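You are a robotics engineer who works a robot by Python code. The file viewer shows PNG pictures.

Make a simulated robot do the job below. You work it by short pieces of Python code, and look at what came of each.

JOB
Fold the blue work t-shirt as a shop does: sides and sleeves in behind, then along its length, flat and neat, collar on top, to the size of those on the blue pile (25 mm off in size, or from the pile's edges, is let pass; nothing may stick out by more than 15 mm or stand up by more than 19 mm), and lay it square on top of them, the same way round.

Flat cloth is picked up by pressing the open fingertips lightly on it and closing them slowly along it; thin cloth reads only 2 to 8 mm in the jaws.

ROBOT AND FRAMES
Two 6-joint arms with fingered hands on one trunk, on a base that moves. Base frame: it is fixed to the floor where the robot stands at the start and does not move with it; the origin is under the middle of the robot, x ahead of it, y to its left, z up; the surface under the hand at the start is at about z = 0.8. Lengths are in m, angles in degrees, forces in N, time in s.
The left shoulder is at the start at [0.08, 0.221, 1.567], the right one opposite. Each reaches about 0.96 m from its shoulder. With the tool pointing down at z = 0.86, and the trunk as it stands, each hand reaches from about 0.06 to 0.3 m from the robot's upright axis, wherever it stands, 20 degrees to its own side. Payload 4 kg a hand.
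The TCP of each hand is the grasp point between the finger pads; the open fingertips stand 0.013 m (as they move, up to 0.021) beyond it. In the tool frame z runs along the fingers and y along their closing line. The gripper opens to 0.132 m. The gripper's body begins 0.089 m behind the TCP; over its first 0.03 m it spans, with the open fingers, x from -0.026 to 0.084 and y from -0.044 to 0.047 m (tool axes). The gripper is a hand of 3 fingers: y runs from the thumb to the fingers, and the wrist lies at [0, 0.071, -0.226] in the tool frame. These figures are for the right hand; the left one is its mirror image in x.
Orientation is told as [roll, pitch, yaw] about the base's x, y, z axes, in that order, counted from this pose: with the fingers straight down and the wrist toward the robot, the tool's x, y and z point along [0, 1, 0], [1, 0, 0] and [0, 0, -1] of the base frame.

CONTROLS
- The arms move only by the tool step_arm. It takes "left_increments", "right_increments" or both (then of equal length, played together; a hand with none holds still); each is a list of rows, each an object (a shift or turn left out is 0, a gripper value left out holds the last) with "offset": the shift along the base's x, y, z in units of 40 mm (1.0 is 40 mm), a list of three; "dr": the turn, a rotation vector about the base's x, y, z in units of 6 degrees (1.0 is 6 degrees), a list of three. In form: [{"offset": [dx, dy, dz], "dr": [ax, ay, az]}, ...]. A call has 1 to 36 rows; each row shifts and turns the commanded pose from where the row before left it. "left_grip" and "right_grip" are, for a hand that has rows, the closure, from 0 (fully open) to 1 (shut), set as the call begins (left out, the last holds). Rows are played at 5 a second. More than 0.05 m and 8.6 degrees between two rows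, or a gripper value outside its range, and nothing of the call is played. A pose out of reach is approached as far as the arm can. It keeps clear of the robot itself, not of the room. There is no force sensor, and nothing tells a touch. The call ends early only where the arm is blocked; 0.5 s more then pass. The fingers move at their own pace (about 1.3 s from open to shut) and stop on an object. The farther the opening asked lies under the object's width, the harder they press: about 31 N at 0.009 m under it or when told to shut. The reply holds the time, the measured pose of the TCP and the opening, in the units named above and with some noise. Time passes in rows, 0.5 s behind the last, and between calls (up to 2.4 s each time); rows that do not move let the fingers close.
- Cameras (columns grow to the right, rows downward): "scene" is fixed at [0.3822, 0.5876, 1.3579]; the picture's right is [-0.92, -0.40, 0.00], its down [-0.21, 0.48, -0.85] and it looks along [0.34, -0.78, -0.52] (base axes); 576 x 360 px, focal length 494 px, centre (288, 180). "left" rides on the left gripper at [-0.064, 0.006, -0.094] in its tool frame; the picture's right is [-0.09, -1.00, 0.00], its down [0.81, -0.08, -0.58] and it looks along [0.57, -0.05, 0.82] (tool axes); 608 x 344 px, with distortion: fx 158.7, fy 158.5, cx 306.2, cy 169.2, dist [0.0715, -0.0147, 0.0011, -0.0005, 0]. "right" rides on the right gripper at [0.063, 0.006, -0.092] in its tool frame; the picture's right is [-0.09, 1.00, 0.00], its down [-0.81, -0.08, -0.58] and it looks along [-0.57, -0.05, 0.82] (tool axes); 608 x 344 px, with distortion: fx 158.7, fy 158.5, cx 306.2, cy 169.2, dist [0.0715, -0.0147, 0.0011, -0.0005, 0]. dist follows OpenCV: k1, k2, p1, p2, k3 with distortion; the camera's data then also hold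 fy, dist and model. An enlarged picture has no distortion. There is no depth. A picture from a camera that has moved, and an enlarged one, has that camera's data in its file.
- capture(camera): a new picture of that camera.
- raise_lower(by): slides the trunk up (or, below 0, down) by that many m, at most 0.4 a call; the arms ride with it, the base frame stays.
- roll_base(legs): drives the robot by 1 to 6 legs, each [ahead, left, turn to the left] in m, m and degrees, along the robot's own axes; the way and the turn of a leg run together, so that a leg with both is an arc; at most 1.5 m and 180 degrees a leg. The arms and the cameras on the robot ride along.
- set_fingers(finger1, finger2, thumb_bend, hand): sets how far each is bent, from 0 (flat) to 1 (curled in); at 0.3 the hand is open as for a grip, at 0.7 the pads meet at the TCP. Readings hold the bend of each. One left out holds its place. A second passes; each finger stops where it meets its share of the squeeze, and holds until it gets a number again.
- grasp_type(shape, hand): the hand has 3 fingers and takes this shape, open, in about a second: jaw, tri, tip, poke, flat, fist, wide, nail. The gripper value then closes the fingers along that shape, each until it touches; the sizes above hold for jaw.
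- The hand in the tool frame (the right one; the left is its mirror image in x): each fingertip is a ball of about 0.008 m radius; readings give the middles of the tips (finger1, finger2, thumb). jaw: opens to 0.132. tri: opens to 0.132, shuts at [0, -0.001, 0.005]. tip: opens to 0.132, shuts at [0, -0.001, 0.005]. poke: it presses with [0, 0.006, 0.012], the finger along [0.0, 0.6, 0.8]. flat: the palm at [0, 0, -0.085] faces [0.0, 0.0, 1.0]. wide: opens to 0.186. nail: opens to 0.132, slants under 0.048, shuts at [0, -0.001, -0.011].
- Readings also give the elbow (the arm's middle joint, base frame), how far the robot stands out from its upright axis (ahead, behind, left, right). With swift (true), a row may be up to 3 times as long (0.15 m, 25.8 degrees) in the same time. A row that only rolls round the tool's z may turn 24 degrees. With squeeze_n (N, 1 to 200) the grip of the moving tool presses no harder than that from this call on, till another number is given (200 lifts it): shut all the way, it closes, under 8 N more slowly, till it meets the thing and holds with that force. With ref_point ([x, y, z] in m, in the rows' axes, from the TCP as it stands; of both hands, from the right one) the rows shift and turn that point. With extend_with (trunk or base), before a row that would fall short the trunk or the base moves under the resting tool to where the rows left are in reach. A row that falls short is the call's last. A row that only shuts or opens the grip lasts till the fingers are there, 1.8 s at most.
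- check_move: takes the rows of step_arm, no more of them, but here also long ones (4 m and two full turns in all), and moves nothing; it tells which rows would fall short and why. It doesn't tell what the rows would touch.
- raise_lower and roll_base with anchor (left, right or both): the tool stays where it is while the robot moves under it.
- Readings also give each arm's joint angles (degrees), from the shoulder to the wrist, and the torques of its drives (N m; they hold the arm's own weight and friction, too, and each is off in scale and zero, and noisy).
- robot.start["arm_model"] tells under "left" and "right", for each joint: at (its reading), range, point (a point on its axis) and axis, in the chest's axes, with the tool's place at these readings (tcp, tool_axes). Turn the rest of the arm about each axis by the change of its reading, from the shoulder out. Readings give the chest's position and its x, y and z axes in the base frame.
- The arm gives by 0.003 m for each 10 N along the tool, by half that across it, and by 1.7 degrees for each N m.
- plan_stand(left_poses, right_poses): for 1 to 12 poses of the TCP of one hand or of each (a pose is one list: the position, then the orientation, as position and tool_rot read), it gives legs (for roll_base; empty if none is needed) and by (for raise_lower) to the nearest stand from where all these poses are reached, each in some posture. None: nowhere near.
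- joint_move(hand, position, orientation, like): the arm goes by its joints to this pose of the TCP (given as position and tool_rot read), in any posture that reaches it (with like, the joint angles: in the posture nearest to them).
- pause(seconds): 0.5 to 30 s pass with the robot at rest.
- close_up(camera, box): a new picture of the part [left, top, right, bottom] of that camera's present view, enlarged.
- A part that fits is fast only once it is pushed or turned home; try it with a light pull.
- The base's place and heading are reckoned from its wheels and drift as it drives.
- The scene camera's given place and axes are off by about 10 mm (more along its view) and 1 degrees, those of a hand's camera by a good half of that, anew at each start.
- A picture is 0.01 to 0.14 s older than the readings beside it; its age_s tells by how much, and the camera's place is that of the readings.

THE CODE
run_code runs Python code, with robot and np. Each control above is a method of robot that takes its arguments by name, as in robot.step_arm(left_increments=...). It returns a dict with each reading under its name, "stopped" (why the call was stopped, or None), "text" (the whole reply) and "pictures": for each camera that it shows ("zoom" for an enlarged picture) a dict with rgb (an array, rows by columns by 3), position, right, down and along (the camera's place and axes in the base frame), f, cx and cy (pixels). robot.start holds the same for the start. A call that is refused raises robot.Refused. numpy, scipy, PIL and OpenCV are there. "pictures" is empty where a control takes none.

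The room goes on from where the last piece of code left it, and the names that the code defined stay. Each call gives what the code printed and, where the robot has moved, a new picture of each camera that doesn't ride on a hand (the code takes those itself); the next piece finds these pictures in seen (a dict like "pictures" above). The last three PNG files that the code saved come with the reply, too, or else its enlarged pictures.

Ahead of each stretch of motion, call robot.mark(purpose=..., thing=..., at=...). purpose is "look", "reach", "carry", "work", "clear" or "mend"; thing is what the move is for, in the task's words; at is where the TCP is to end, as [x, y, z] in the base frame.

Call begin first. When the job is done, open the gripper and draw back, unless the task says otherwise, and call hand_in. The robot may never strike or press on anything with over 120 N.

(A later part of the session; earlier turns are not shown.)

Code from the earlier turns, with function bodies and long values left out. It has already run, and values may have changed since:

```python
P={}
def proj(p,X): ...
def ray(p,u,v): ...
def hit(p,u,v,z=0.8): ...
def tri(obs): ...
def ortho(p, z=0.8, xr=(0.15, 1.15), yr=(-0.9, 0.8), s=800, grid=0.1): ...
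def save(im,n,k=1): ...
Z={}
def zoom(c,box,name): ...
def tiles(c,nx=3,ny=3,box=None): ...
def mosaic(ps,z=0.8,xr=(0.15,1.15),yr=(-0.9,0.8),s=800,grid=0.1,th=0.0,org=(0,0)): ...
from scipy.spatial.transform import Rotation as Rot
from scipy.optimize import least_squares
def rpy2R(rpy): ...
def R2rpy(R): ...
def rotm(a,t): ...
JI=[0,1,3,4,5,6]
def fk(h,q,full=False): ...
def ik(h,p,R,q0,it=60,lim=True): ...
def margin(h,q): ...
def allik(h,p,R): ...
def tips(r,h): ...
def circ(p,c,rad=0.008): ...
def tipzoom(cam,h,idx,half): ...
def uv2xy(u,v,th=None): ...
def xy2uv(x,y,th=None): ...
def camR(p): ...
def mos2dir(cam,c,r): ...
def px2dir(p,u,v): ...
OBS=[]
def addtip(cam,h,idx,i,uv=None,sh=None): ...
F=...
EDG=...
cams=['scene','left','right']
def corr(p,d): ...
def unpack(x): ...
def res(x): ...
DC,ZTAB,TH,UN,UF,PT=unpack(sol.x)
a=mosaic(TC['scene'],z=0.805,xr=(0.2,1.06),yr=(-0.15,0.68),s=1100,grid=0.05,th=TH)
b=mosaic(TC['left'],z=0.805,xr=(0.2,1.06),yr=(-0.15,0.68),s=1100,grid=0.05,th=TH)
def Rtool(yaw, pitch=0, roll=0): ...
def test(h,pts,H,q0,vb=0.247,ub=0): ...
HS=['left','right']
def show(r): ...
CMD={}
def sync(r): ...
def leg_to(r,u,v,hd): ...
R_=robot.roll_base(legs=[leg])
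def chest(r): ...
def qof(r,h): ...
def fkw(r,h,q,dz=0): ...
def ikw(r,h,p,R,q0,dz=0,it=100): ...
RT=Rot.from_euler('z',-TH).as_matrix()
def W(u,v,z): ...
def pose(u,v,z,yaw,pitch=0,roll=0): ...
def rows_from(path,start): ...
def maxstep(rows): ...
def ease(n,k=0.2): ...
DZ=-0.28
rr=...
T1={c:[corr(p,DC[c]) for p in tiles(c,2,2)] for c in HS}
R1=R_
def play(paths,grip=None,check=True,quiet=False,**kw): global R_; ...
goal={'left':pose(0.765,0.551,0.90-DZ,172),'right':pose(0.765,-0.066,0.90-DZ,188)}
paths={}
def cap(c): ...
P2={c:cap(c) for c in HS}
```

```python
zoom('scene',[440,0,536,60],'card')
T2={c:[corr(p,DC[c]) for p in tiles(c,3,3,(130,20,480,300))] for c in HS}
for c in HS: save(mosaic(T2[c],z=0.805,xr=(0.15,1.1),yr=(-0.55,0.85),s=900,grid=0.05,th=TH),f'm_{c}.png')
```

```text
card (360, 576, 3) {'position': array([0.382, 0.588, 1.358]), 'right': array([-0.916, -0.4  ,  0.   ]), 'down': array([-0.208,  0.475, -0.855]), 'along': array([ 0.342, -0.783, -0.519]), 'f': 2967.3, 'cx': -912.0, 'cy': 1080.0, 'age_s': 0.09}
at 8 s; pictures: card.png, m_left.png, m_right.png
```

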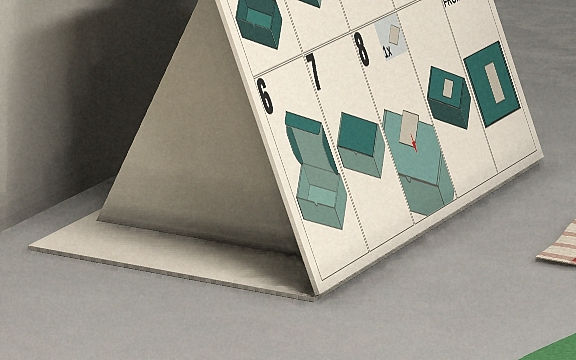

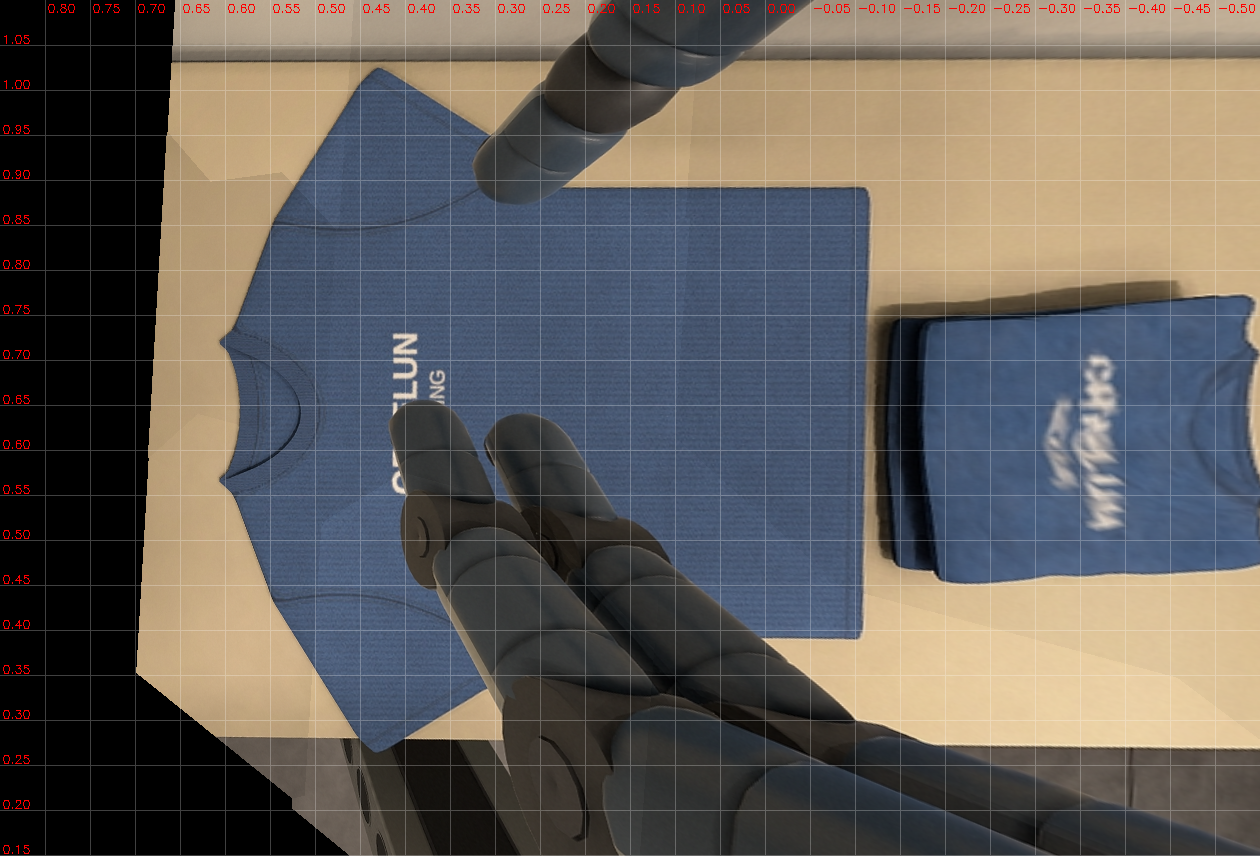

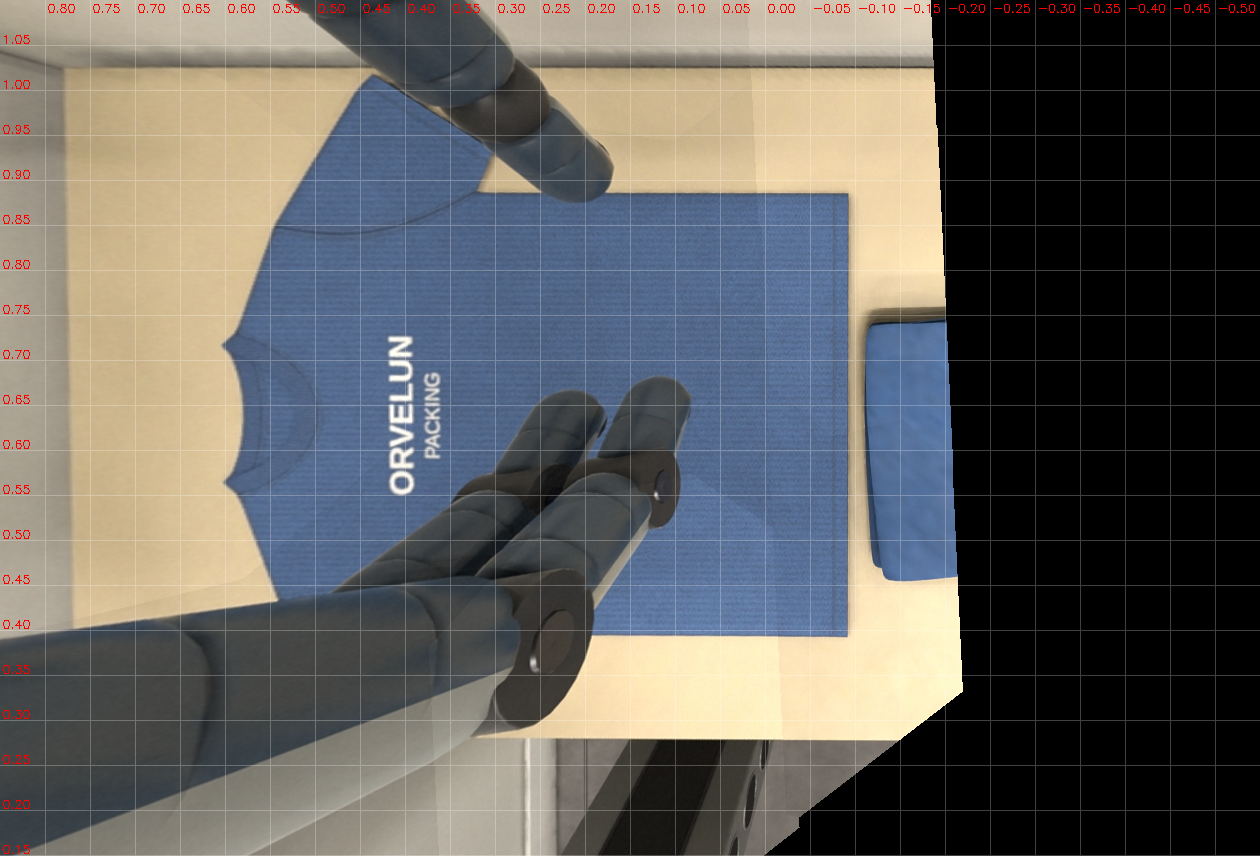

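```python
def uncorr(p,d):
    q=dict(p);Rn=camR(p);R=Rn@Rot.from_rotvec(d[3:]).as_matrix().T
    q['position']=p['position']-R@d[:3];q['right'],q['down'],q['along']=R.T;return q
def mdir(p,c,r,z=0.805,x1=1.1,y1=0.85,s=900):
    X=np.r_[uv2xy(x1-r/s,y1-c/s),z];d=camR(p).T@(X-p['position']);return d/np.linalg.norm(d)
VW=[] # cam, nominal pose, stand index, {name:dir}, [(dir,edge)]
for c in cams:
    VW.append((c,P[c],0,{n:mos2dir(c,*cr) for n,cr in F[c].items()},[(mos2dir(c,*cr),w) for cc,cr,w in EDG if cc==c]))
def addview(c,p,st,f,ed,**k): VW.append((c,uncorr(p,DC[c]),st,{n:mdir(p,*cr,**k) for n,cr in f.items()},[(mdir(p,*cr,**k),w) for cr,w in ed]))
addview('left',T1['left'][0],1,dict(tipF=(371,80),shF=(270,231),nkF=(215,352),N=(387,341),Pp=(438,464),G=(431,378),shN=(270,613),tcorner=(61,77)),[((60,753),'near'),((140,753),'near'),((460,77),'far')])
addview('right',T1['right'][0],1,dict(hemF=(848,204),hemN=(849,647),pFF=(890,322),pNF=(903,589),pFC=(1203,297),pNC=(1227,567),pnF=(1217,358),pnN=(1230,497),pbNF=(877,573)),[((700,82),'far'),((1050,84),'far'),((620,752),'near'),((960,752),'near')])
addview('left',T2['left'][0],1,dict(tipF=(378,68),shF=(274,223),nkF=(219,342),nkN=(219,480),shN=(274,600),tipN=(376,752),hemF=(869,188),hemN=(861,639),N=(393,334),G=(437,370),pFC=(1251,296)),[((180,61),'far'),((1250,59),'far'),((230,737),'near'),((1250,748),'near')])
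addview('right',T2['right'][0],1,dict(tipF=(372,74),shF=(275,226),pitF=(478,191),nkF=(222,345),nkN=(224,482),hemF=(848,194),hemN=(847,636),N=(388,336),Pp=(440,458),G=(432,374),tcorner=(65,68),pNF=(885,579),pFF=(870,325)),[((650,67),'far'),((930,67),'far'),((490,738),'near'),((890,740),'near')])
names=sorted({n for v in VW for n in v[3]})
def drift(p,d,c0):
    q=dict(p);Rz=Rot.from_euler('z',d[2]).as_matrix()
    q['position']=Rz@(p['position']-c0)+c0+[d[0],d[1],0]
    for k in ['right','down','along']: q[k]=Rz@p[k]
    return q
C1=np.r_[R1['robot x, y, heading'][:2],0]
def res2(x,tipw=0.5):
    D={c:x[6*i:6*i+6] for i,c in enumerate(cams)};zt,th,un,uf=x[18:22];dr=x[22:25];pts=dict(zip(names,x[25:].reshape(-1,3)));r=[]
    def e(p,d,X,s):
        w=camR(p).T@(X-p['position']);w/=np.linalg.norm(w);r.extend((w-d)/s)
    for c,d,X,s in OBS:e(corr(P[c],D[c]),d,X,s/(tipw if c!='scene' else 1))
    for k,(c,p,st,f,ed) in enumerate(VW):
        p=corr(p,D[c]); 
        if st: p=drift(p,dr,C1)
        for n,d in f.items(): e(p,d,pts[n],(0.0015 if c=='scene' else 0.003)*(2.5 if n[0]=='p' and n!='pitF' else 1))
        for d,w in ed:
            d=camR(p)@d;X=p['position']+d*(zt-p['position'][2])/d[2]
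            r.append((xy2uv(X[0],X[1],th)[0]-(un if w=='near' else uf))/0.002)
    for n in names:
        if n[0]!='p' or n=='pitF': r.append((pts[n][2]-zt-(0 if n=='tcorner' else 0.002))/0.0005)
    for c in cams:
        k=1 if c=='scene' else 0.6
        r.extend(D[c][:3]/(k*np.array([0.008,0.008,0.014])));r.extend(D[c][3:]/np.radians(0.8*k))
    r.append((zt-0.8)/0.01)
    return np.array(r)
PT['shN']=W(0.42,0.556,0.805)
x0=np.r_[np.concatenate([DC[c] for c in cams]),ZTAB,TH,UN,UF,0,0,0,np.concatenate([PT[n] for n in names])]
sol=least_squares(res2,x0,x_scale=0.01,loss='soft_l1');x=sol.x
cov=np.linalg.inv(sol.jac.T@sol.jac)
print('cost',sol.cost,len(sol.fun),np.abs(sol.fun).max())
for i,c in enumerate(cams): print(c,x[6*i:6*i+3]*1000,np.degrees(x[6*i+3:6*i+6]))
print('z',x[18],np.sqrt(cov[18,18]),'th',np.degrees(x[19]),x[20:22],'drift',x[22:24],np.degrees(x[24]))
PT2=dict(zip(names,x[25:].reshape(-1,3)))
for n in names: print(n,xy2uv(*PT2[n][:2],x[19]),round(PT2[n][2],4))
```

```text
cost 24.56601574868059 317 1.7104261958012845
scene [ -0.162   6.181 -10.132] [-0.026 -0.508  0.86 ]
left [ 0.646 -2.835  5.006] [-0.152 -0.697  0.806]
right [  6.181  -2.001 -12.244] [0.123 0.137 0.821]
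z 0.8020046898596472 0.0011172031649730148 th 16.961225818027675 [0.268 1.023] drift [0.003 0.006] 0.08491666625496956
G [0.682 0.383] 0.8041
N [0.723 0.432] 0.8042
Pp [0.586 0.375] 0.8041
hemF [ 0.882 -0.081] 0.8041
hemN [ 0.386 -0.081] 0.804
nkF [0.712 0.623] 0.8039
nkN [0.558 0.623] 0.8039
pFC [ 0.764 -0.415] 0.838
pFF [ 0.737 -0.105] 0.8331
pNC [ 0.496 -0.439] 0.8363
pNF [ 0.469 -0.121] 0.8306
pbNF [ 0.471 -0.11 ] 0.8098
pitF [0.885 0.335] 0.8039
pnF [ 0.705 -0.454] 0.8249
pnN [ 0.56  -0.468] 0.8239
shF [0.846 0.561] 0.804
shN [0.423 0.561] 0.804
tcorner [1.022 0.798] 0.802
tipF [1.016 0.449] 0.8041
tipN [0.254 0.448] 0.804
at 8 s; pictures: none, as the robot has not moved
```

```python
DC={c:x[6*i:6*i+6].copy() for i,c in enumerate(cams)};ZTAB=x[18];TH=x[19];UN,UF=x[20:22];DRF=[x[22:25].copy(),C1.copy()];PT=PT2
RT=Rot.from_euler('z',-TH).as_matrix()
def totrue(p):
    d,c0=DRF;return Rot.from_euler('z',d[2]).as_matrix()@(np.array(p)-c0)+c0+[d[0],d[1],0]
def W(u,v,z):
    d,c0=DRF;return Rot.from_euler('z',-d[2]).as_matrix()@(np.r_[uv2xy(u,v),z]-c0-[d[0],d[1],0])+c0
def UV(p):
    p=totrue(p);return np.r_[xy2uv(p[0],p[1]),p[2]]
def pose(u,v,z,yaw,pitch=0,roll=0): return W(u,v,z),Rot.from_euler('z',-DRF[0][2]).as_matrix()@RT@Rtool(yaw,pitch,roll)
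def fix(c,p):
    p=corr(p,DC[c]);return p if c=='scene' else drift(p,*DRF)
def cap(c): return fix(c,robot.capture(camera=c)['pictures'][c])
def til(c,nx=3,ny=3,box=None): return [fix(c,p) for p in tiles(c,nx,ny,box)]
def show(r):
    print('t',r['t'],'stopped',r['stopped'],'base',r['robot x, y, heading'],'chest',r['chest position'])
    for h in HS:
        print(h,'uvz',np.round(UV(r[h+'_position']),4).tolist(),'cmd',np.round(UV(CMD[h][0]),4).tolist(),'rot',r[h+'_tool_rot'],'w',r[h+'_grip_width'],'bend',r[h+'_bend'],'q',r[h+'_joint angles'],'tq',r[h+'_joint torques'])
def rest(n=3,dosync=False):
    global R_
    rs=[robot.capture(camera='scene') for _ in range(n)];R_=dict(rs[-1])
    for h in HS:
        R_[h+'_position']=np.mean([r[h+'_position'] for r in rs],0).tolist()
        R_[h+'_joint torques']=np.round(np.mean([r[h+'_joint torques'] for r in rs],0),2).tolist()
        R_[h+'_fingertips']=np.round(np.mean([r[h+'_fingertips'] for r in rs],0),4).tolist()
    if dosync: sync(R_)
    show(R_);return R_
R_=robot.raise_lower(by=-0.29);show(R_)
rest(4,True)
T3={c:til(c,2,2,(130,20,480,300)) for c in HS}
a=mosaic(T3['left'],z=0.804,xr=(0.6,0.95),yr=(0.35,0.68),s=1800,grid=0.02,th=TH)
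b=mosaic(T3['right'],z=0.804,xr=(0.6,0.95),yr=(-0.15,0.18),s=1800,grid=0.02,th=TH)
save(np.hstack([a,b]),'m.png')
```

```text
t 12.7 stopped None base [0.0648, 0.2253, -16.2] chest [0.0694, 0.2259, 1.2768]
left uvz [0.7606, 0.5671, 0.891] cmd [0.7622, 0.5639, 1.18] rot [-0.3, 0.0, 155.4] w 0.0463 bend [0.56, 0.56, 0.56] q [9.3, 44.2, 0.0, 66.4, 11.7, -72.0, 162.4] tq [0.35, 30.44, 0.18, 6.79, 0.25, 0.53, -0.26]
right uvz [0.7647, -0.0506, 0.8929] cmd [0.7672, -0.0531, 1.18] rot [-0.1, 0.2, 171.7] w 0.0452 bend [0.56, 0.56, 0.56] q [8.8, 43.1, 0.0, 68.8, 11.3, -73.0, 163.8] tq [-1.39, 12.65, -1.9, 4.42, 0.2, 0.88, 0.12]
Traceback (most recent call last):
  File "code17", line 29, in <module>
    rest(4,True)
    ~~~~^^^^^^^^
  File "code17", line 23, in rest
    R_[h+'_position']=np.mean([r[h+'_position'] for r in rs],0).tolist()
                               ~^^^^^^^^^^^^^^^
KeyError: 'left_position'
at 13 s; pictures: scene
```

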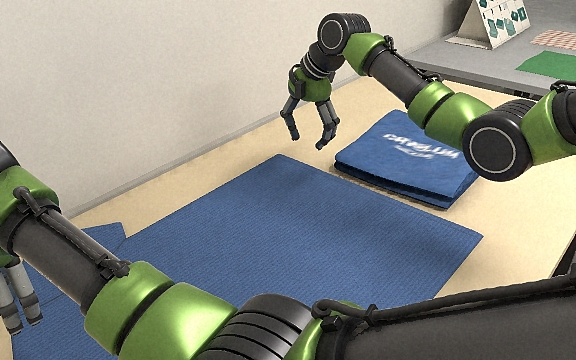

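```python
def rest(dosync=False):
    global R_
    R_=robot.pause(seconds=0.5)
    if dosync: sync(R_)
    show(R_);return R_
rest(True)
T3={c:til(c,2,2,(130,20,480,300)) for c in HS}
a=mosaic(T3['left'],z=0.804,xr=(0.6,0.95),yr=(0.35,0.68),s=1800,grid=0.02,th=TH)
b=mosaic(T3['right'],z=0.804,xr=(0.6,0.95),yr=(-0.15,0.18),s=1800,grid=0.02,th=TH)
save(np.hstack([a,b]),'m.png')
```

```text
t 13.2 stopped None base [0.0648, 0.2253, -16.2] chest [0.0695, 0.2259, 1.2768]
left uvz [0.7607, 0.5671, 0.8903] cmd [0.7607, 0.5671, 0.8903] rot [-0.3, 0.0, 155.4] w 0.0463 bend [0.56, 0.56, 0.56] q [9.3, 44.2, 0.0, 66.3, 11.7, -71.9, 162.3] tq [0.08, 30.39, -0.25, 6.75, 0.21, 0.45, -0.23]
right uvz [0.7647, -0.0501, 0.8923] cmd [0.7647, -0.0501, 0.8923] rot [-0.1, 0.1, 171.7] w 0.0452 bend [0.56, 0.56, 0.56] q [8.8, 43.1, 0.0, 68.7, 11.3, -72.9, 163.8] tq [-1.16, 12.77, -1.88, 4.77, 0.23, 0.73, 0.07]
at 13 s; pictures: scene, m.png
```

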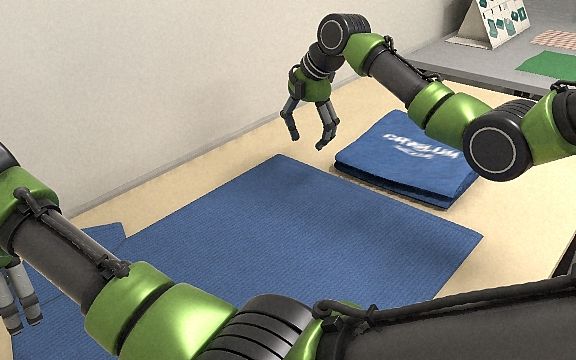

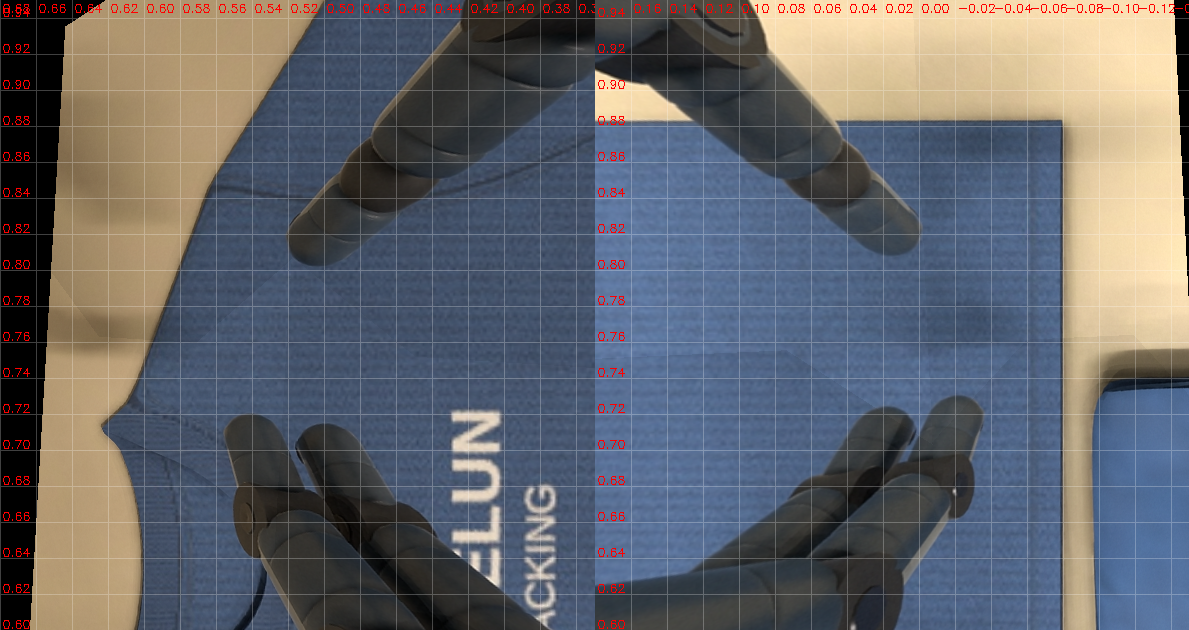

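```python
from scipy.spatial.transform import Slerp
def seg(a,b,n,k=0.25):
    sl=Slerp([0,1],Rot.from_matrix([a[1],b[1]]))
    ss=ease(n,k) if k else (np.arange(n)+1)/n
    return [(a[0]+(b[0]-a[0])*s,sl(min(s,1)).as_matrix()) for s in ss]
G={'left':(0.770,0.566,172),'right':(0.770,-0.054,188)}
robot.mark(purpose='reach',thing='blue work t-shirt',at=W(0.77,0.566,0.8155).tolist())
paths={}
for h in HS:
    u,v,y=G[h];a=pose(u,v,0.824,y);b=pose(u,v,0.8155,y)
    paths[h]=seg(CMD[h],a,4,0)+seg(a,b,3,0)
play(paths)
print(R_['left_fingertips'],R_['right_fingertips'])
def handpics(name='h.png',box=(210,100,410,220)):
    ps={c:fix(c,robot.close_up(camera=c,box=list(box))['pictures']['zoom']) for c in HS}
    save(np.hstack([ps[c]['rgb'] for c in HS]),name);return ps
handpics();
```

```text
t 15.0 stopped None base [0.0648, 0.2253, -16.2] chest [0.0687, 0.226, 1.2769]
left uvz [0.7697, 0.5661, 0.8166] cmd [0.77, 0.566, 0.8155] rot [0.1, -0.1, 155.3] w 0.0465 bend [0.56, 0.56, 0.56] q [9.2, 44.2, 0.0, 53.8, 13.1, -59.9, 159.6] tq [0.37, 29.13, -0.11, 5.48, -0.04, 0.43, -0.3]
right uvz [0.7694, -0.0544, 0.8168] cmd [0.77, -0.054, 0.8155] rot [-0.1, 0.0, 170.7] w 0.0455 bend [0.56, 0.56, 0.56] q [9.0, 41.9, 0.0, 58.1, 11.7, -61.4, 162.1] tq [-1.23, 11.66, -2.0, 3.6, 0.17, 0.45, 0.06]
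[[-0.0117, 0.0305, 0.0053], [0.0115, 0.0303, 0.0049], [-0.0002, -0.0327, 0.0049]] [[0.0118, 0.0314, 0.0047], [-0.0125, 0.0304, 0.0057], [0.0003, -0.0321, 0.0044]]
at 15 s; pictures: scene, h.png
```

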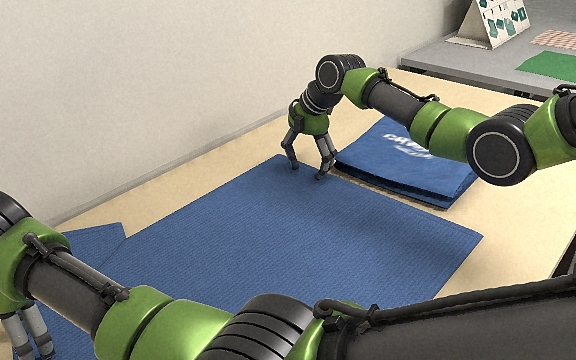

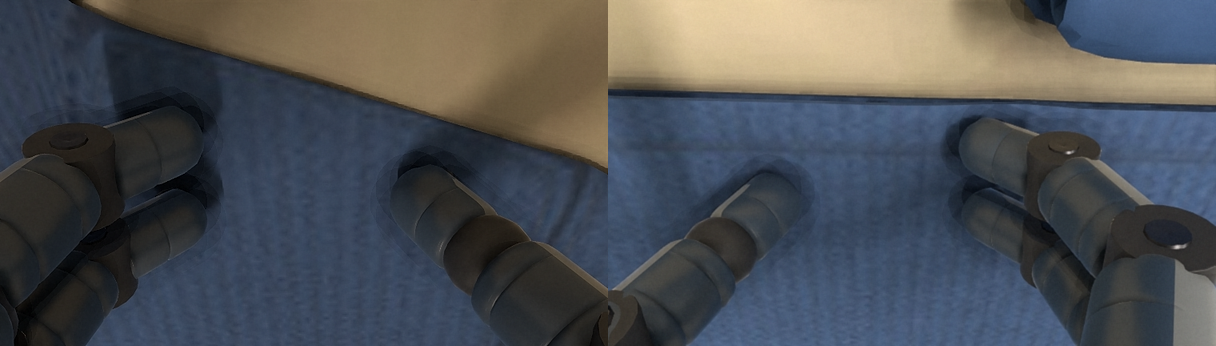

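```python
def shift(h,du=0,dv=0,dz=0,base=None):
    p,R=base or CMD[h];return p+np.r_[uv2xy(du,dv),dz],R
play({h:[shift(h,dz=-0.001)] for h in HS},grip=0.74,check=False)
play({h:[shift(h)] for h in HS},grip=0.83,check=False)
print(R_['left_fingertips'],R_['right_fingertips'])
handpics();
```

```text
t 16.7 stopped None base [0.0649, 0.2253, -16.2] chest [0.0688, 0.2261, 1.2769]
left uvz [0.7701, 0.5655, 0.8154] cmd [0.77, 0.566, 0.8145] rot [0.0, 0.0, 155.3] w 0.0156 bend [0.68, 0.68, 0.66] q [9.1, 44.2, 0.0, 53.6, 13.1, -59.6, 159.6] tq [-0.17, 29.34, 0.29, 5.97, 0.16, 0.28, -0.18]
right uvz [0.7694, -0.054, 0.8156] cmd [0.77, -0.054, 0.8145] rot [-0.1, 0.0, 170.7] w 0.0173 bend [0.67, 0.67, 0.65] q [9.0, 41.8, 0.0, 57.9, 11.7, -61.2, 162.1] tq [-1.19, 11.51, -1.89, 3.98, 0.18, 0.51, 0.08]
t 18.0 stopped None base [0.0648, 0.2253, -16.2] chest [0.0683, 0.2262, 1.2768]
left uvz [0.7705, 0.5654, 0.8165] cmd [0.77, 0.566, 0.8145] rot [0.0, 0.1, 155.3] w 0.0227 bend [0.63, 0.63, 0.63] q [9.1, 44.3, 0.0, 53.6, 13.1, -59.7, 159.7] tq [0.2, 27.87, -0.06, 4.9, 0.06, 0.11, -0.24]
right uvz [0.7695, -0.0541, 0.8165] cmd [0.77, -0.054, 0.8145] rot [-0.1, 0.1, 170.7] w 0.0239 bend [0.63, 0.63, 0.63] q [9.0, 41.9, 0.0, 57.9, 11.7, -61.2, 162.1] tq [-1.13, 10.66, -1.99, 3.35, 0.1, 0.44, 0.06]
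[[-0.012, 0.0184, 0.0048], [0.0124, 0.0191, 0.0051], [-0.0006, -0.0201, 0.0031]] [[0.011, 0.0186, 0.0043], [-0.012, 0.0195, 0.005], [0.0006, -0.0207, 0.0034]]
at 18 s; pictures: scene, h.png
```

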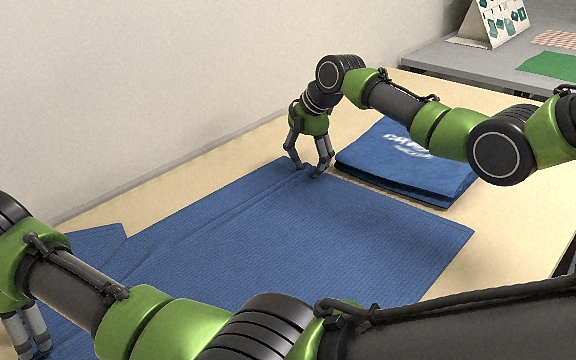

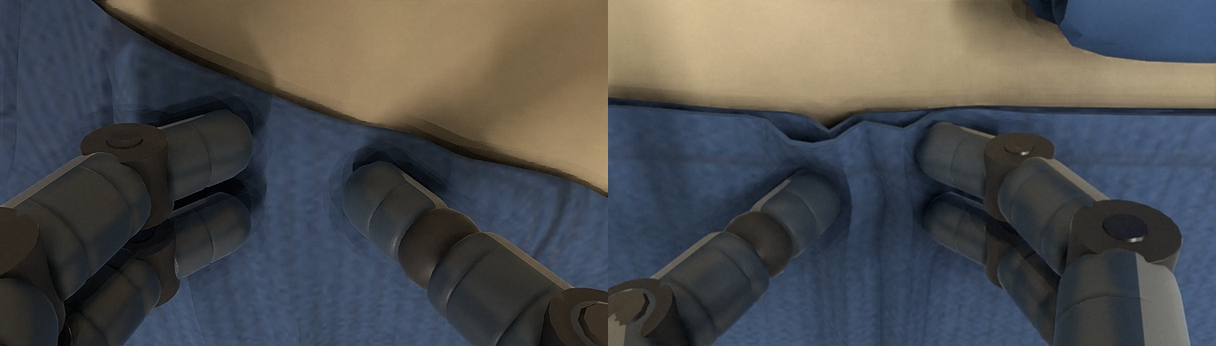

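```python
handpics('h.png',(260,115,360,172));
zoom('scene',[250,130,350,192],'zs');
zoom('left',[120,90,300,200],'zl');
```

```text
zs (360, 576, 3) {'position': array([0.382, 0.588, 1.358]), 'right': array([-0.916, -0.4  ,  0.   ]), 'down': array([-0.208,  0.475, -0.855]), 'along': array([ 0.342, -0.783, -0.519]), 'f': 2848.6, 'cx': 218.9, 'cy': 289.4, 'age_s': 0.094}
zl (346, 608, 3) {'position': array([0.921, 0.369, 0.913]), 'right': array([ 0.943, -0.332,  0.002]), 'down': array([-0.272, -0.77 ,  0.577]), 'along': array([-0.19 , -0.545, -0.817]), 'f': 503.5, 'cx': 590.4, 'cy': 247.8, 'age_s': 0.106}
at 18 s; pictures: h.png, zs.png, zl.png
```

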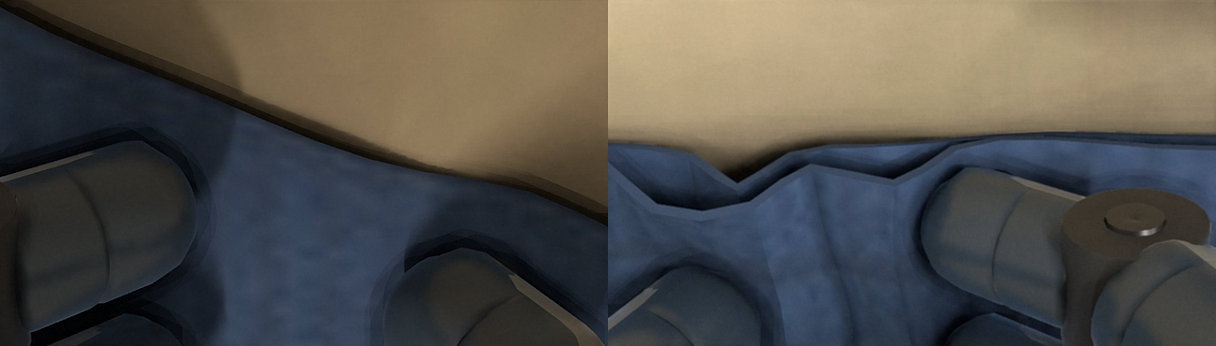

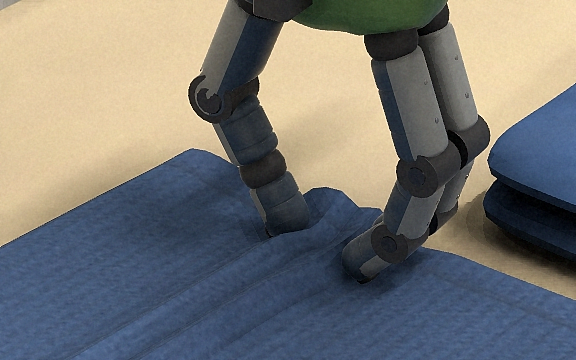

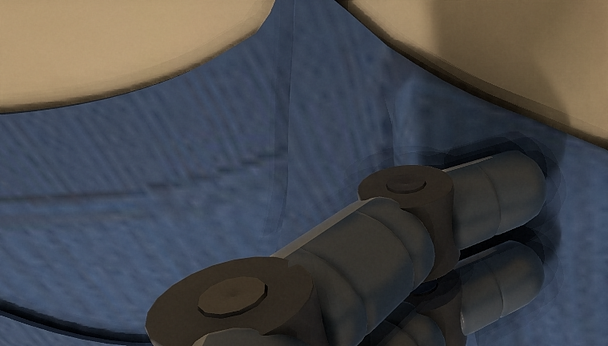

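```python
play({h:[shift(h)]*2 for h in HS},grip=1.0,check=False)
print(R_['left_fingertips'],R_['right_fingertips'])
handpics('h.png',(250,110,370,178));
zoom('scene',[250,130,350,192],'zs');
```

```text
t 19.0 stopped None base [0.0648, 0.2253, -16.2] chest [0.068, 0.2264, 1.2769]
left uvz [0.7701, 0.5657, 0.8166] cmd [0.77, 0.566, 0.8145] rot [0.0, 0.1, 155.3] w 0.0012 bend [0.69, 0.69, 0.7] q [9.1, 44.3, 0.0, 53.6, 13.1, -59.7, 159.6] tq [0.05, 27.81, -0.02, 5.1, 0.09, 0.3, -0.25]
right uvz [0.7693, -0.0539, 0.817] cmd [0.77, -0.054, 0.8145] rot [-0.1, 0.0, 170.7] w 0.0039 bend [0.68, 0.68, 0.69] q [9.0, 41.9, 0.0, 57.9, 11.6, -61.3, 162.2] tq [-1.25, 10.82, -1.91, 3.35, 0.05, 0.38, 0.1]
[[-0.0119, 0.0093, 0.0053], [0.0121, 0.01, 0.0049], [-0.0001, -0.0086, 0.0038]] [[0.0118, 0.0103, 0.0059], [-0.0116, 0.0122, 0.0054], [-0.0002, -0.0105, 0.0043]]
zs (360, 576, 3) {'position': array([0.382, 0.588, 1.358]), 'right': array([-0.916, -0.4  ,  0.   ]), 'down': array([-0.208,  0.475, -0.855]), 'along': array([ 0.342, -0.783, -0.519]), 'f': 2848.6, 'cx': 218.9, 'cy': 289.4, 'age_s': 0.113}
at 19 s; pictures: scene, h.png, zs.png
```

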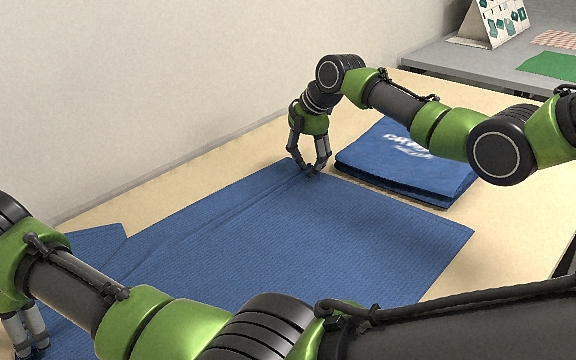

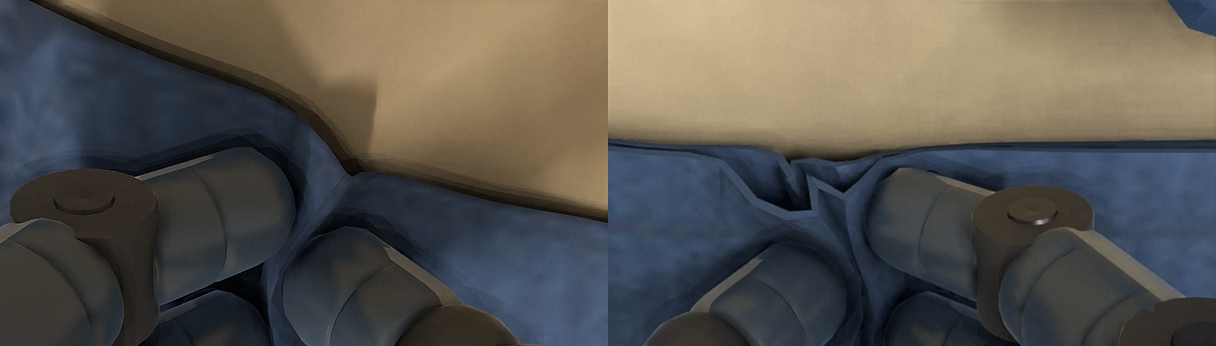

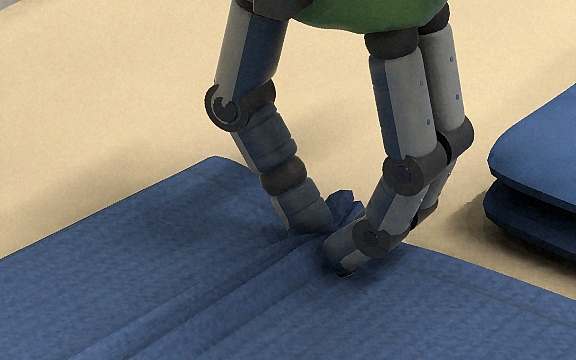

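```python
robot.mark(purpose='work',thing='blue work t-shirt',at=W(0.90,0.57,1.35).tolist())
play({'left':seg(CMD['left'],pose(0.772,0.569,0.895,172,5),6),'right':seg(CMD['right'],pose(0.772,-0.056,0.895,188,5),6)})
def both(name='h2.png',k=1.5):
    ps={c:cap(c) for c in HS};save(np.vstack([ps[c]['rgb'] for c in HS]),name,k);return ps
both(k=2);handpics('h.png',(230,100,390,190));
```

```text
t 21.1 stopped None base [0.0648, 0.2253, -16.2] chest [0.0696, 0.2259, 1.2768]
left uvz [0.7722, 0.5689, 0.8953] cmd [0.772, 0.569, 0.895] rot [-0.6, 4.8, 155.3] w 0.0 bend [0.72, 0.71, 0.7] q [9.7, 43.0, 0.0, 68.3, 13.3, -68.2, 161.4] tq [0.19, 30.5, -0.12, 7.0, -0.07, 0.52, -0.24]
right uvz [0.7714, -0.0558, 0.8947] cmd [0.772, -0.056, 0.895] rot [0.6, 4.7, 170.8] w 0.0006 bend [0.71, 0.71, 0.69] q [9.4, 41.0, 0.0, 71.8, 11.7, -69.4, 163.7] tq [-1.03, 12.48, -1.99, 5.06, 0.01, 0.87, 0.03]
at 21 s; pictures: scene, h2.png, h.png
```

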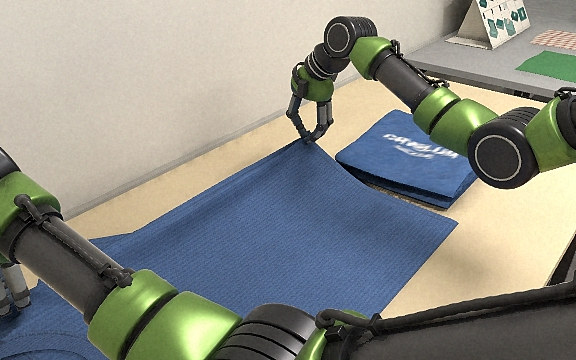

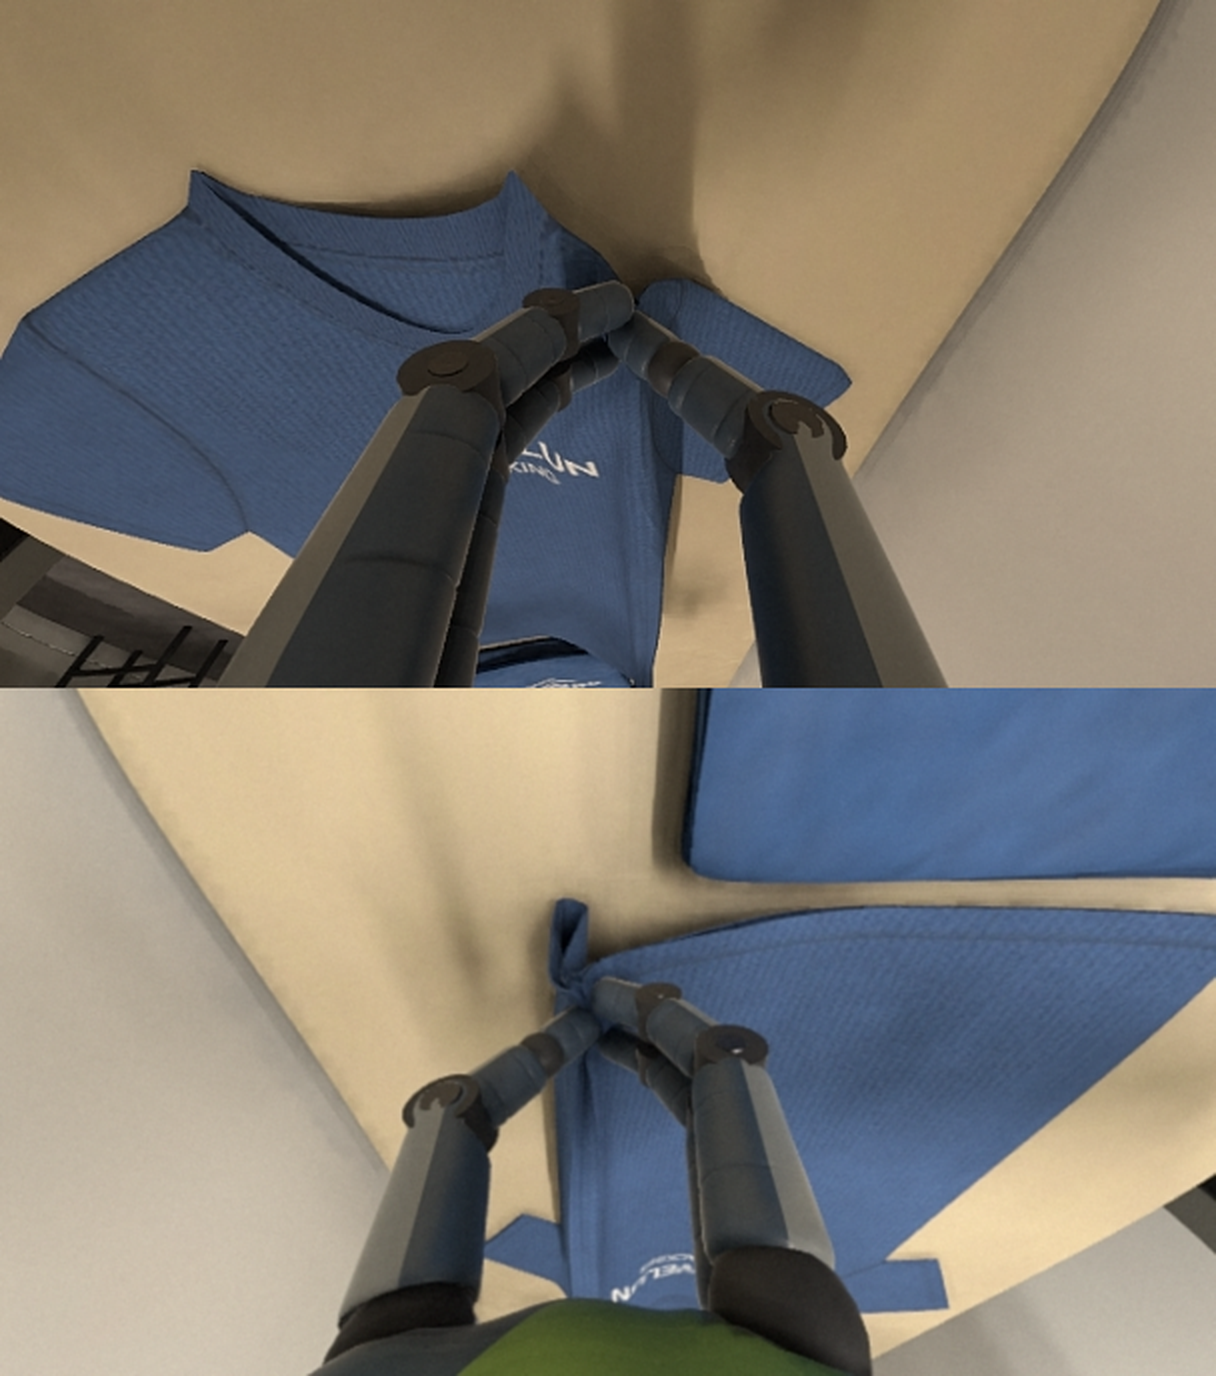

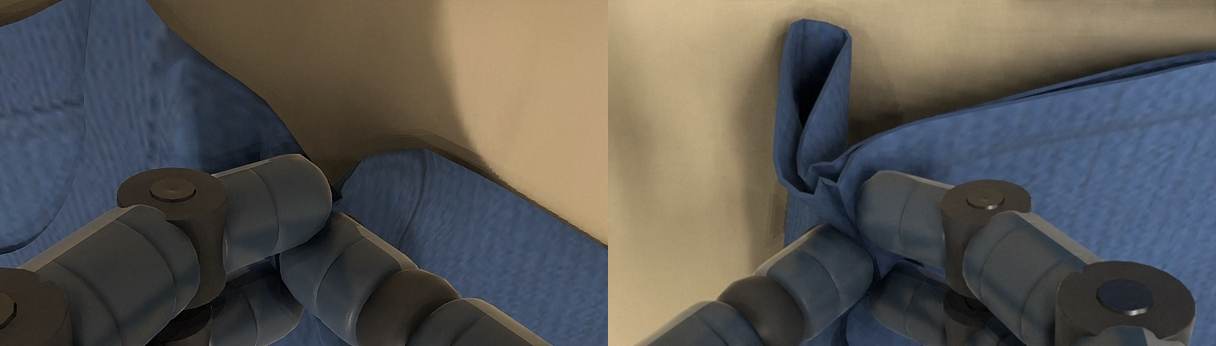

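```python
zoom('scene',[0,270,96,330],'zs');
zoom('left',[280,125,360,185],'zl');
zoom('right',[240,250,360,320],'zr');
```

```text
zs (360, 576, 3) {'position': array([0.382, 0.588, 1.358]), 'right': array([-0.916, -0.4  ,  0.   ]), 'down': array([-0.208,  0.475, -0.855]), 'along': array([ 0.342, -0.783, -0.519]), 'f': 2967.3, 'cx': 1728.0, 'cy': -540.0, 'age_s': 0.085}
zl (346, 608, 3) {'position': array([0.915, 0.374, 0.991]), 'right': array([ 0.94 , -0.331,  0.085]), 'down': array([-0.318, -0.756,  0.572]), 'along': array([-0.125, -0.565, -0.816]), 'f': 917.1, 'cx': 225.1, 'cy': 254.4, 'age_s': 0.097}
zr (346, 608, 3) {'position': array([ 0.695, -0.347,  0.991]), 'right': array([-0.964,  0.251, -0.084]), 'down': array([0.16 , 0.805, 0.571]), 'along': array([ 0.211,  0.537, -0.817]), 'f': 825.1, 'cx': 334.7, 'cy': -405.0, 'age_s': 0.117}
at 21 s; pictures: zs.png, zl.png, zr.png
```

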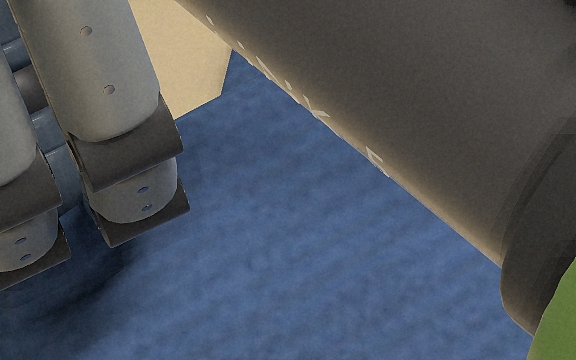

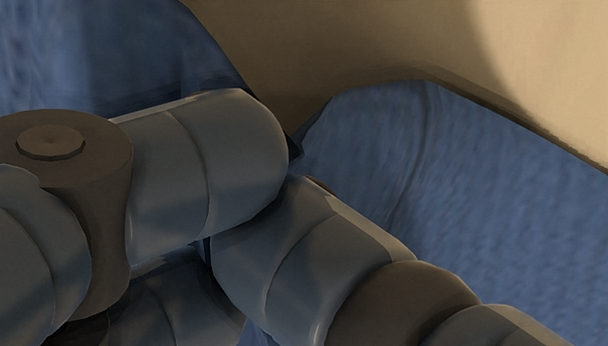

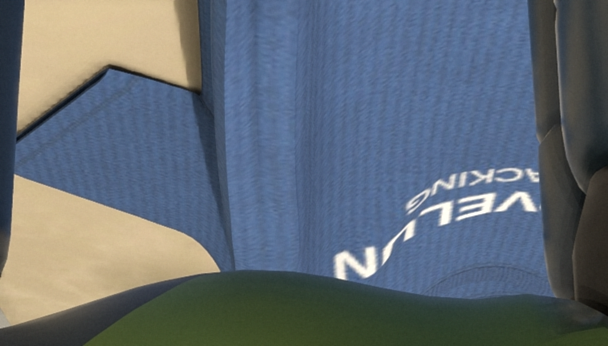

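```python
zl0=Z['zl']
play({'left':seg(CMD['left'],pose(0.775,0.573,0.95,172,9),5),'right':seg(CMD['right'],pose(0.775,-0.058,0.95,188,9),5)})
both(k=2);zoom('left',[280,125,360,185],'zl');
```

```text
t 23.0 stopped None base [0.0648, 0.2253, -16.2] chest [0.0695, 0.2259, 1.2768]
left uvz [0.7752, 0.5725, 0.9495] cmd [0.775, 0.573, 0.95] rot [-1.1, 8.6, 155.1] w 0.0 bend [0.72, 0.71, 0.7] q [10.3, 43.9, 0.0, 75.0, 14.1, -71.9, 162.1] tq [0.86, 31.65, 0.06, 7.11, -0.1, 0.63, -0.28]
right uvz [0.7747, -0.0579, 0.95] cmd [0.775, -0.058, 0.95] rot [1.1, 8.8, 170.9] w 0.0006 bend [0.71, 0.71, 0.69] q [9.8, 42.0, 0.0, 78.6, 12.4, -72.9, 164.4] tq [-0.44, 12.5, -1.88, 4.89, 0.0, 1.15, -0.04]
zl (346, 608, 3) {'position': array([0.913, 0.379, 1.046]), 'right': array([ 0.931, -0.33 ,  0.153]), 'down': array([-0.356, -0.744,  0.566]), 'along': array([-0.073, -0.582, -0.81 ]), 'f': 917.1, 'cx': 225.1, 'cy': 254.4, 'age_s': 0.101}
at 23 s; pictures: scene, h2.png, zl.png
```

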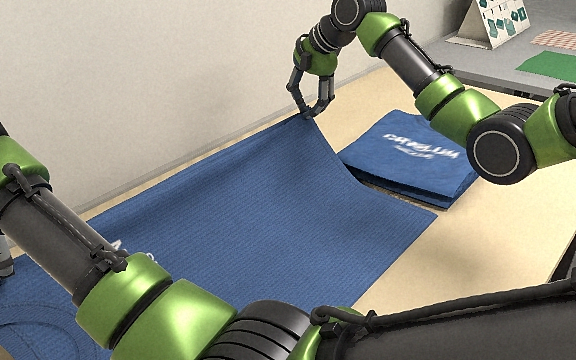

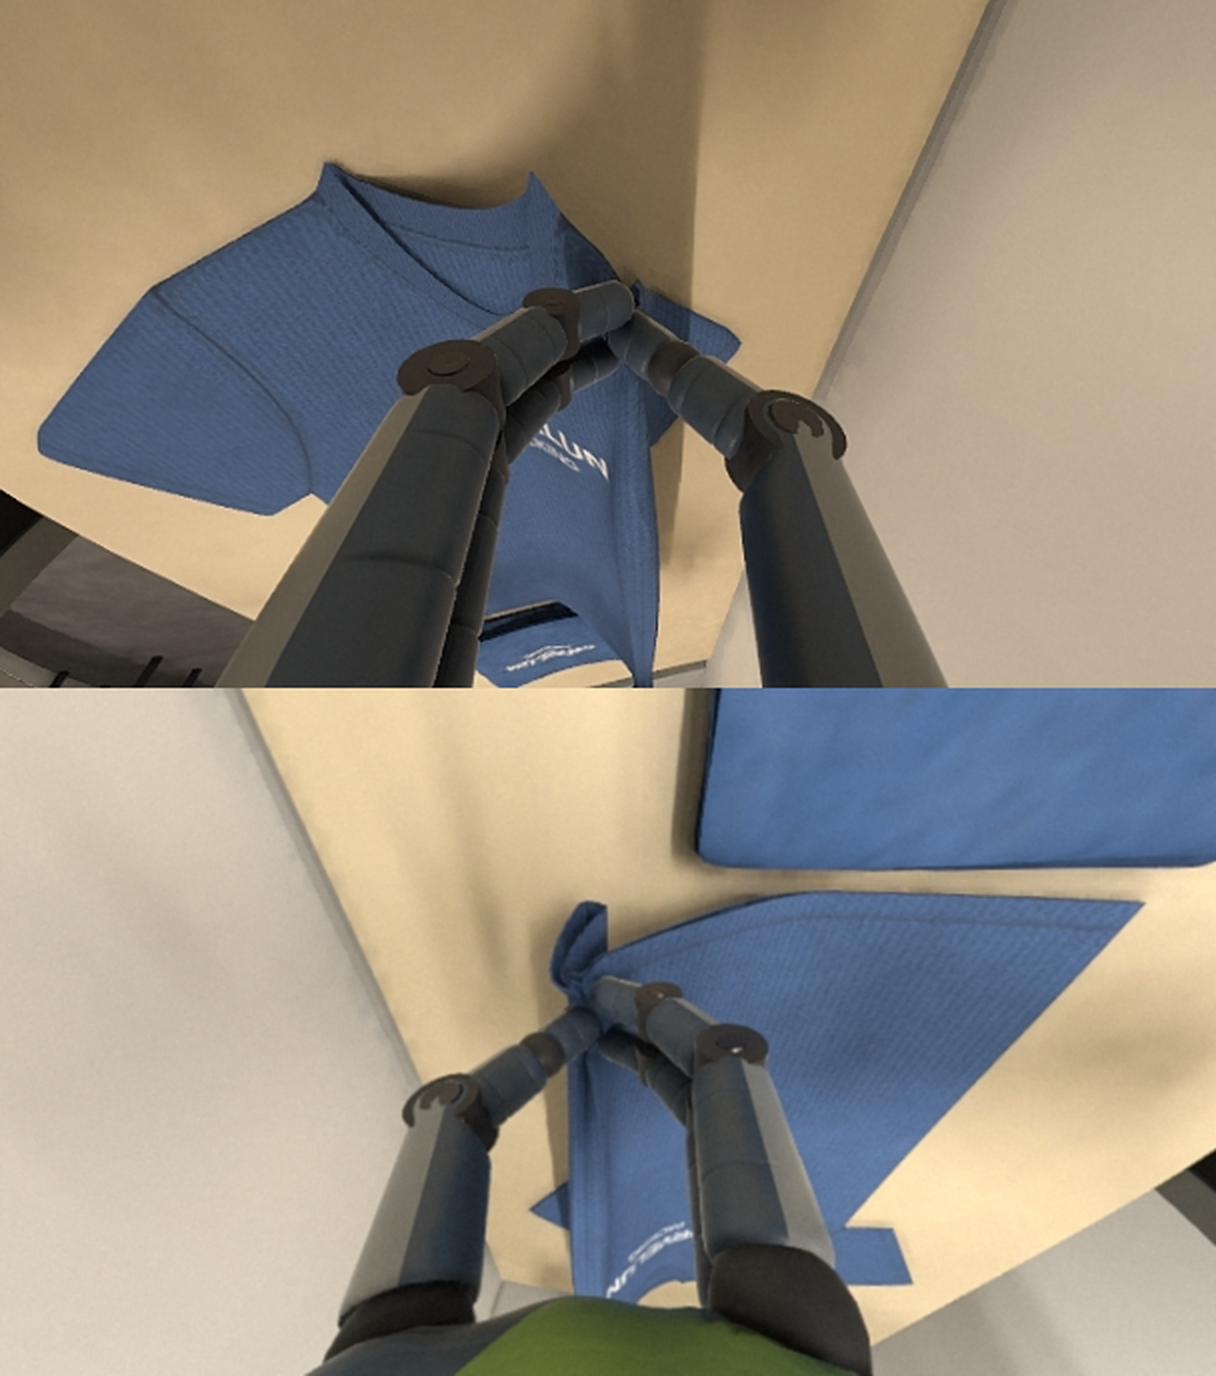

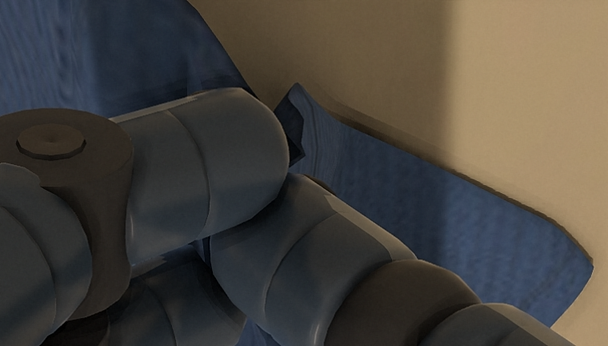

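```python
from scipy.interpolate import PchipInterpolator
def spline(h,wps,n,k=0.2,start=None):
    # wps: rows of (u,v,z,yaw,pitch,roll); arc-length paced
    A=np.array([list(w)+[0]*(6-len(w)) for w in wps],float)
    d=np.r_[0,np.cumsum(np.linalg.norm(np.diff(A[:,:3],axis=0),axis=1)+0.002*np.abs(np.diff(A[:,3:],axis=0)).max(1))];d/=d[-1]
    f=PchipInterpolator(d,A,axis=0)
    return [pose(*f(s)) for s in (ease(n,k) if k else (np.arange(n)+1)/n)]
def dry(h,path,dz=0,verbose=False):
    q=qof(R_,h);mn=1e9;qs=[]
    for p,R in path:
        q,e=ikw(R_,h,p,R,q,dz);qs.append(q)
        if e>1e-3: print(h,'UNREACHED',UV(p),np.round(q),e);break
    qs=np.array(qs);print(h,'min',np.round(qs.min(0)),'max',np.round(qs.max(0)),'end',np.round(qs[-1]),'step',np.abs(np.diff(qs,axis=0)).max().round(1) if len(qs)>1 else 0,maxstep(rows_from(path,CMD[h])))
    return qs
def lift(v,y): return [(0.775,v,0.95,y,9),(0.83,v,1.10,y,25),(0.90,v,1.26,y,42),(0.935,v,1.37,y,50)]
paths={'left':spline('left',lift(0.573,172),18,0.3),'right':spline('right',lift(-0.058,188),18,0.3)}
for h in HS: dry(h,paths[h])
robot.mark(purpose='work',thing='blue work t-shirt',at=W(0.935,0.573,1.37).tolist())
play(paths)
both(k=2);
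```

```text
left min [  9.  45.  51.  14. -71. 158.] max [ 10.  82.  77.  22. -45. 162.] end [  9.  82.  51.  22. -45. 158.] step 3.7 (np.float64(0.0362), np.float64(3.6))
right min [  9.  43.  56.  12. -72. 161.] max [ 10.  80.  80.  18. -47. 165.] end [  9.  80.  56.  18. -47. 161.] step 3.7 (np.float64(0.0362), np.float64(3.6))
t 27.9 stopped None base [0.0648, 0.2253, -16.2] chest [0.0705, 0.2256, 1.2768]
left uvz [0.9352, 0.5731, 1.3695] cmd [0.935, 0.573, 1.37] rot [-9.1, 49.1, 150.6] w 0.0 bend [0.73, 0.71, 0.71] q [9.7, 80.9, 0.0, 53.1, 22.2, -46.6, 158.2] tq [1.43, 36.84, 0.05, 6.45, -0.08, 0.92, -0.28]
right uvz [0.9358, -0.0574, 1.3698] cmd [0.935, -0.058, 1.37] rot [9.0, 49.0, 175.0] w 0.001 bend [0.71, 0.71, 0.69] q [9.1, 79.1, 0.0, 57.5, 18.1, -48.4, 161.8] tq [-0.43, 15.83, -2.07, 4.14, -0.04, 1.65, -0.06]
at 28 s; pictures: scene, h2.png
```

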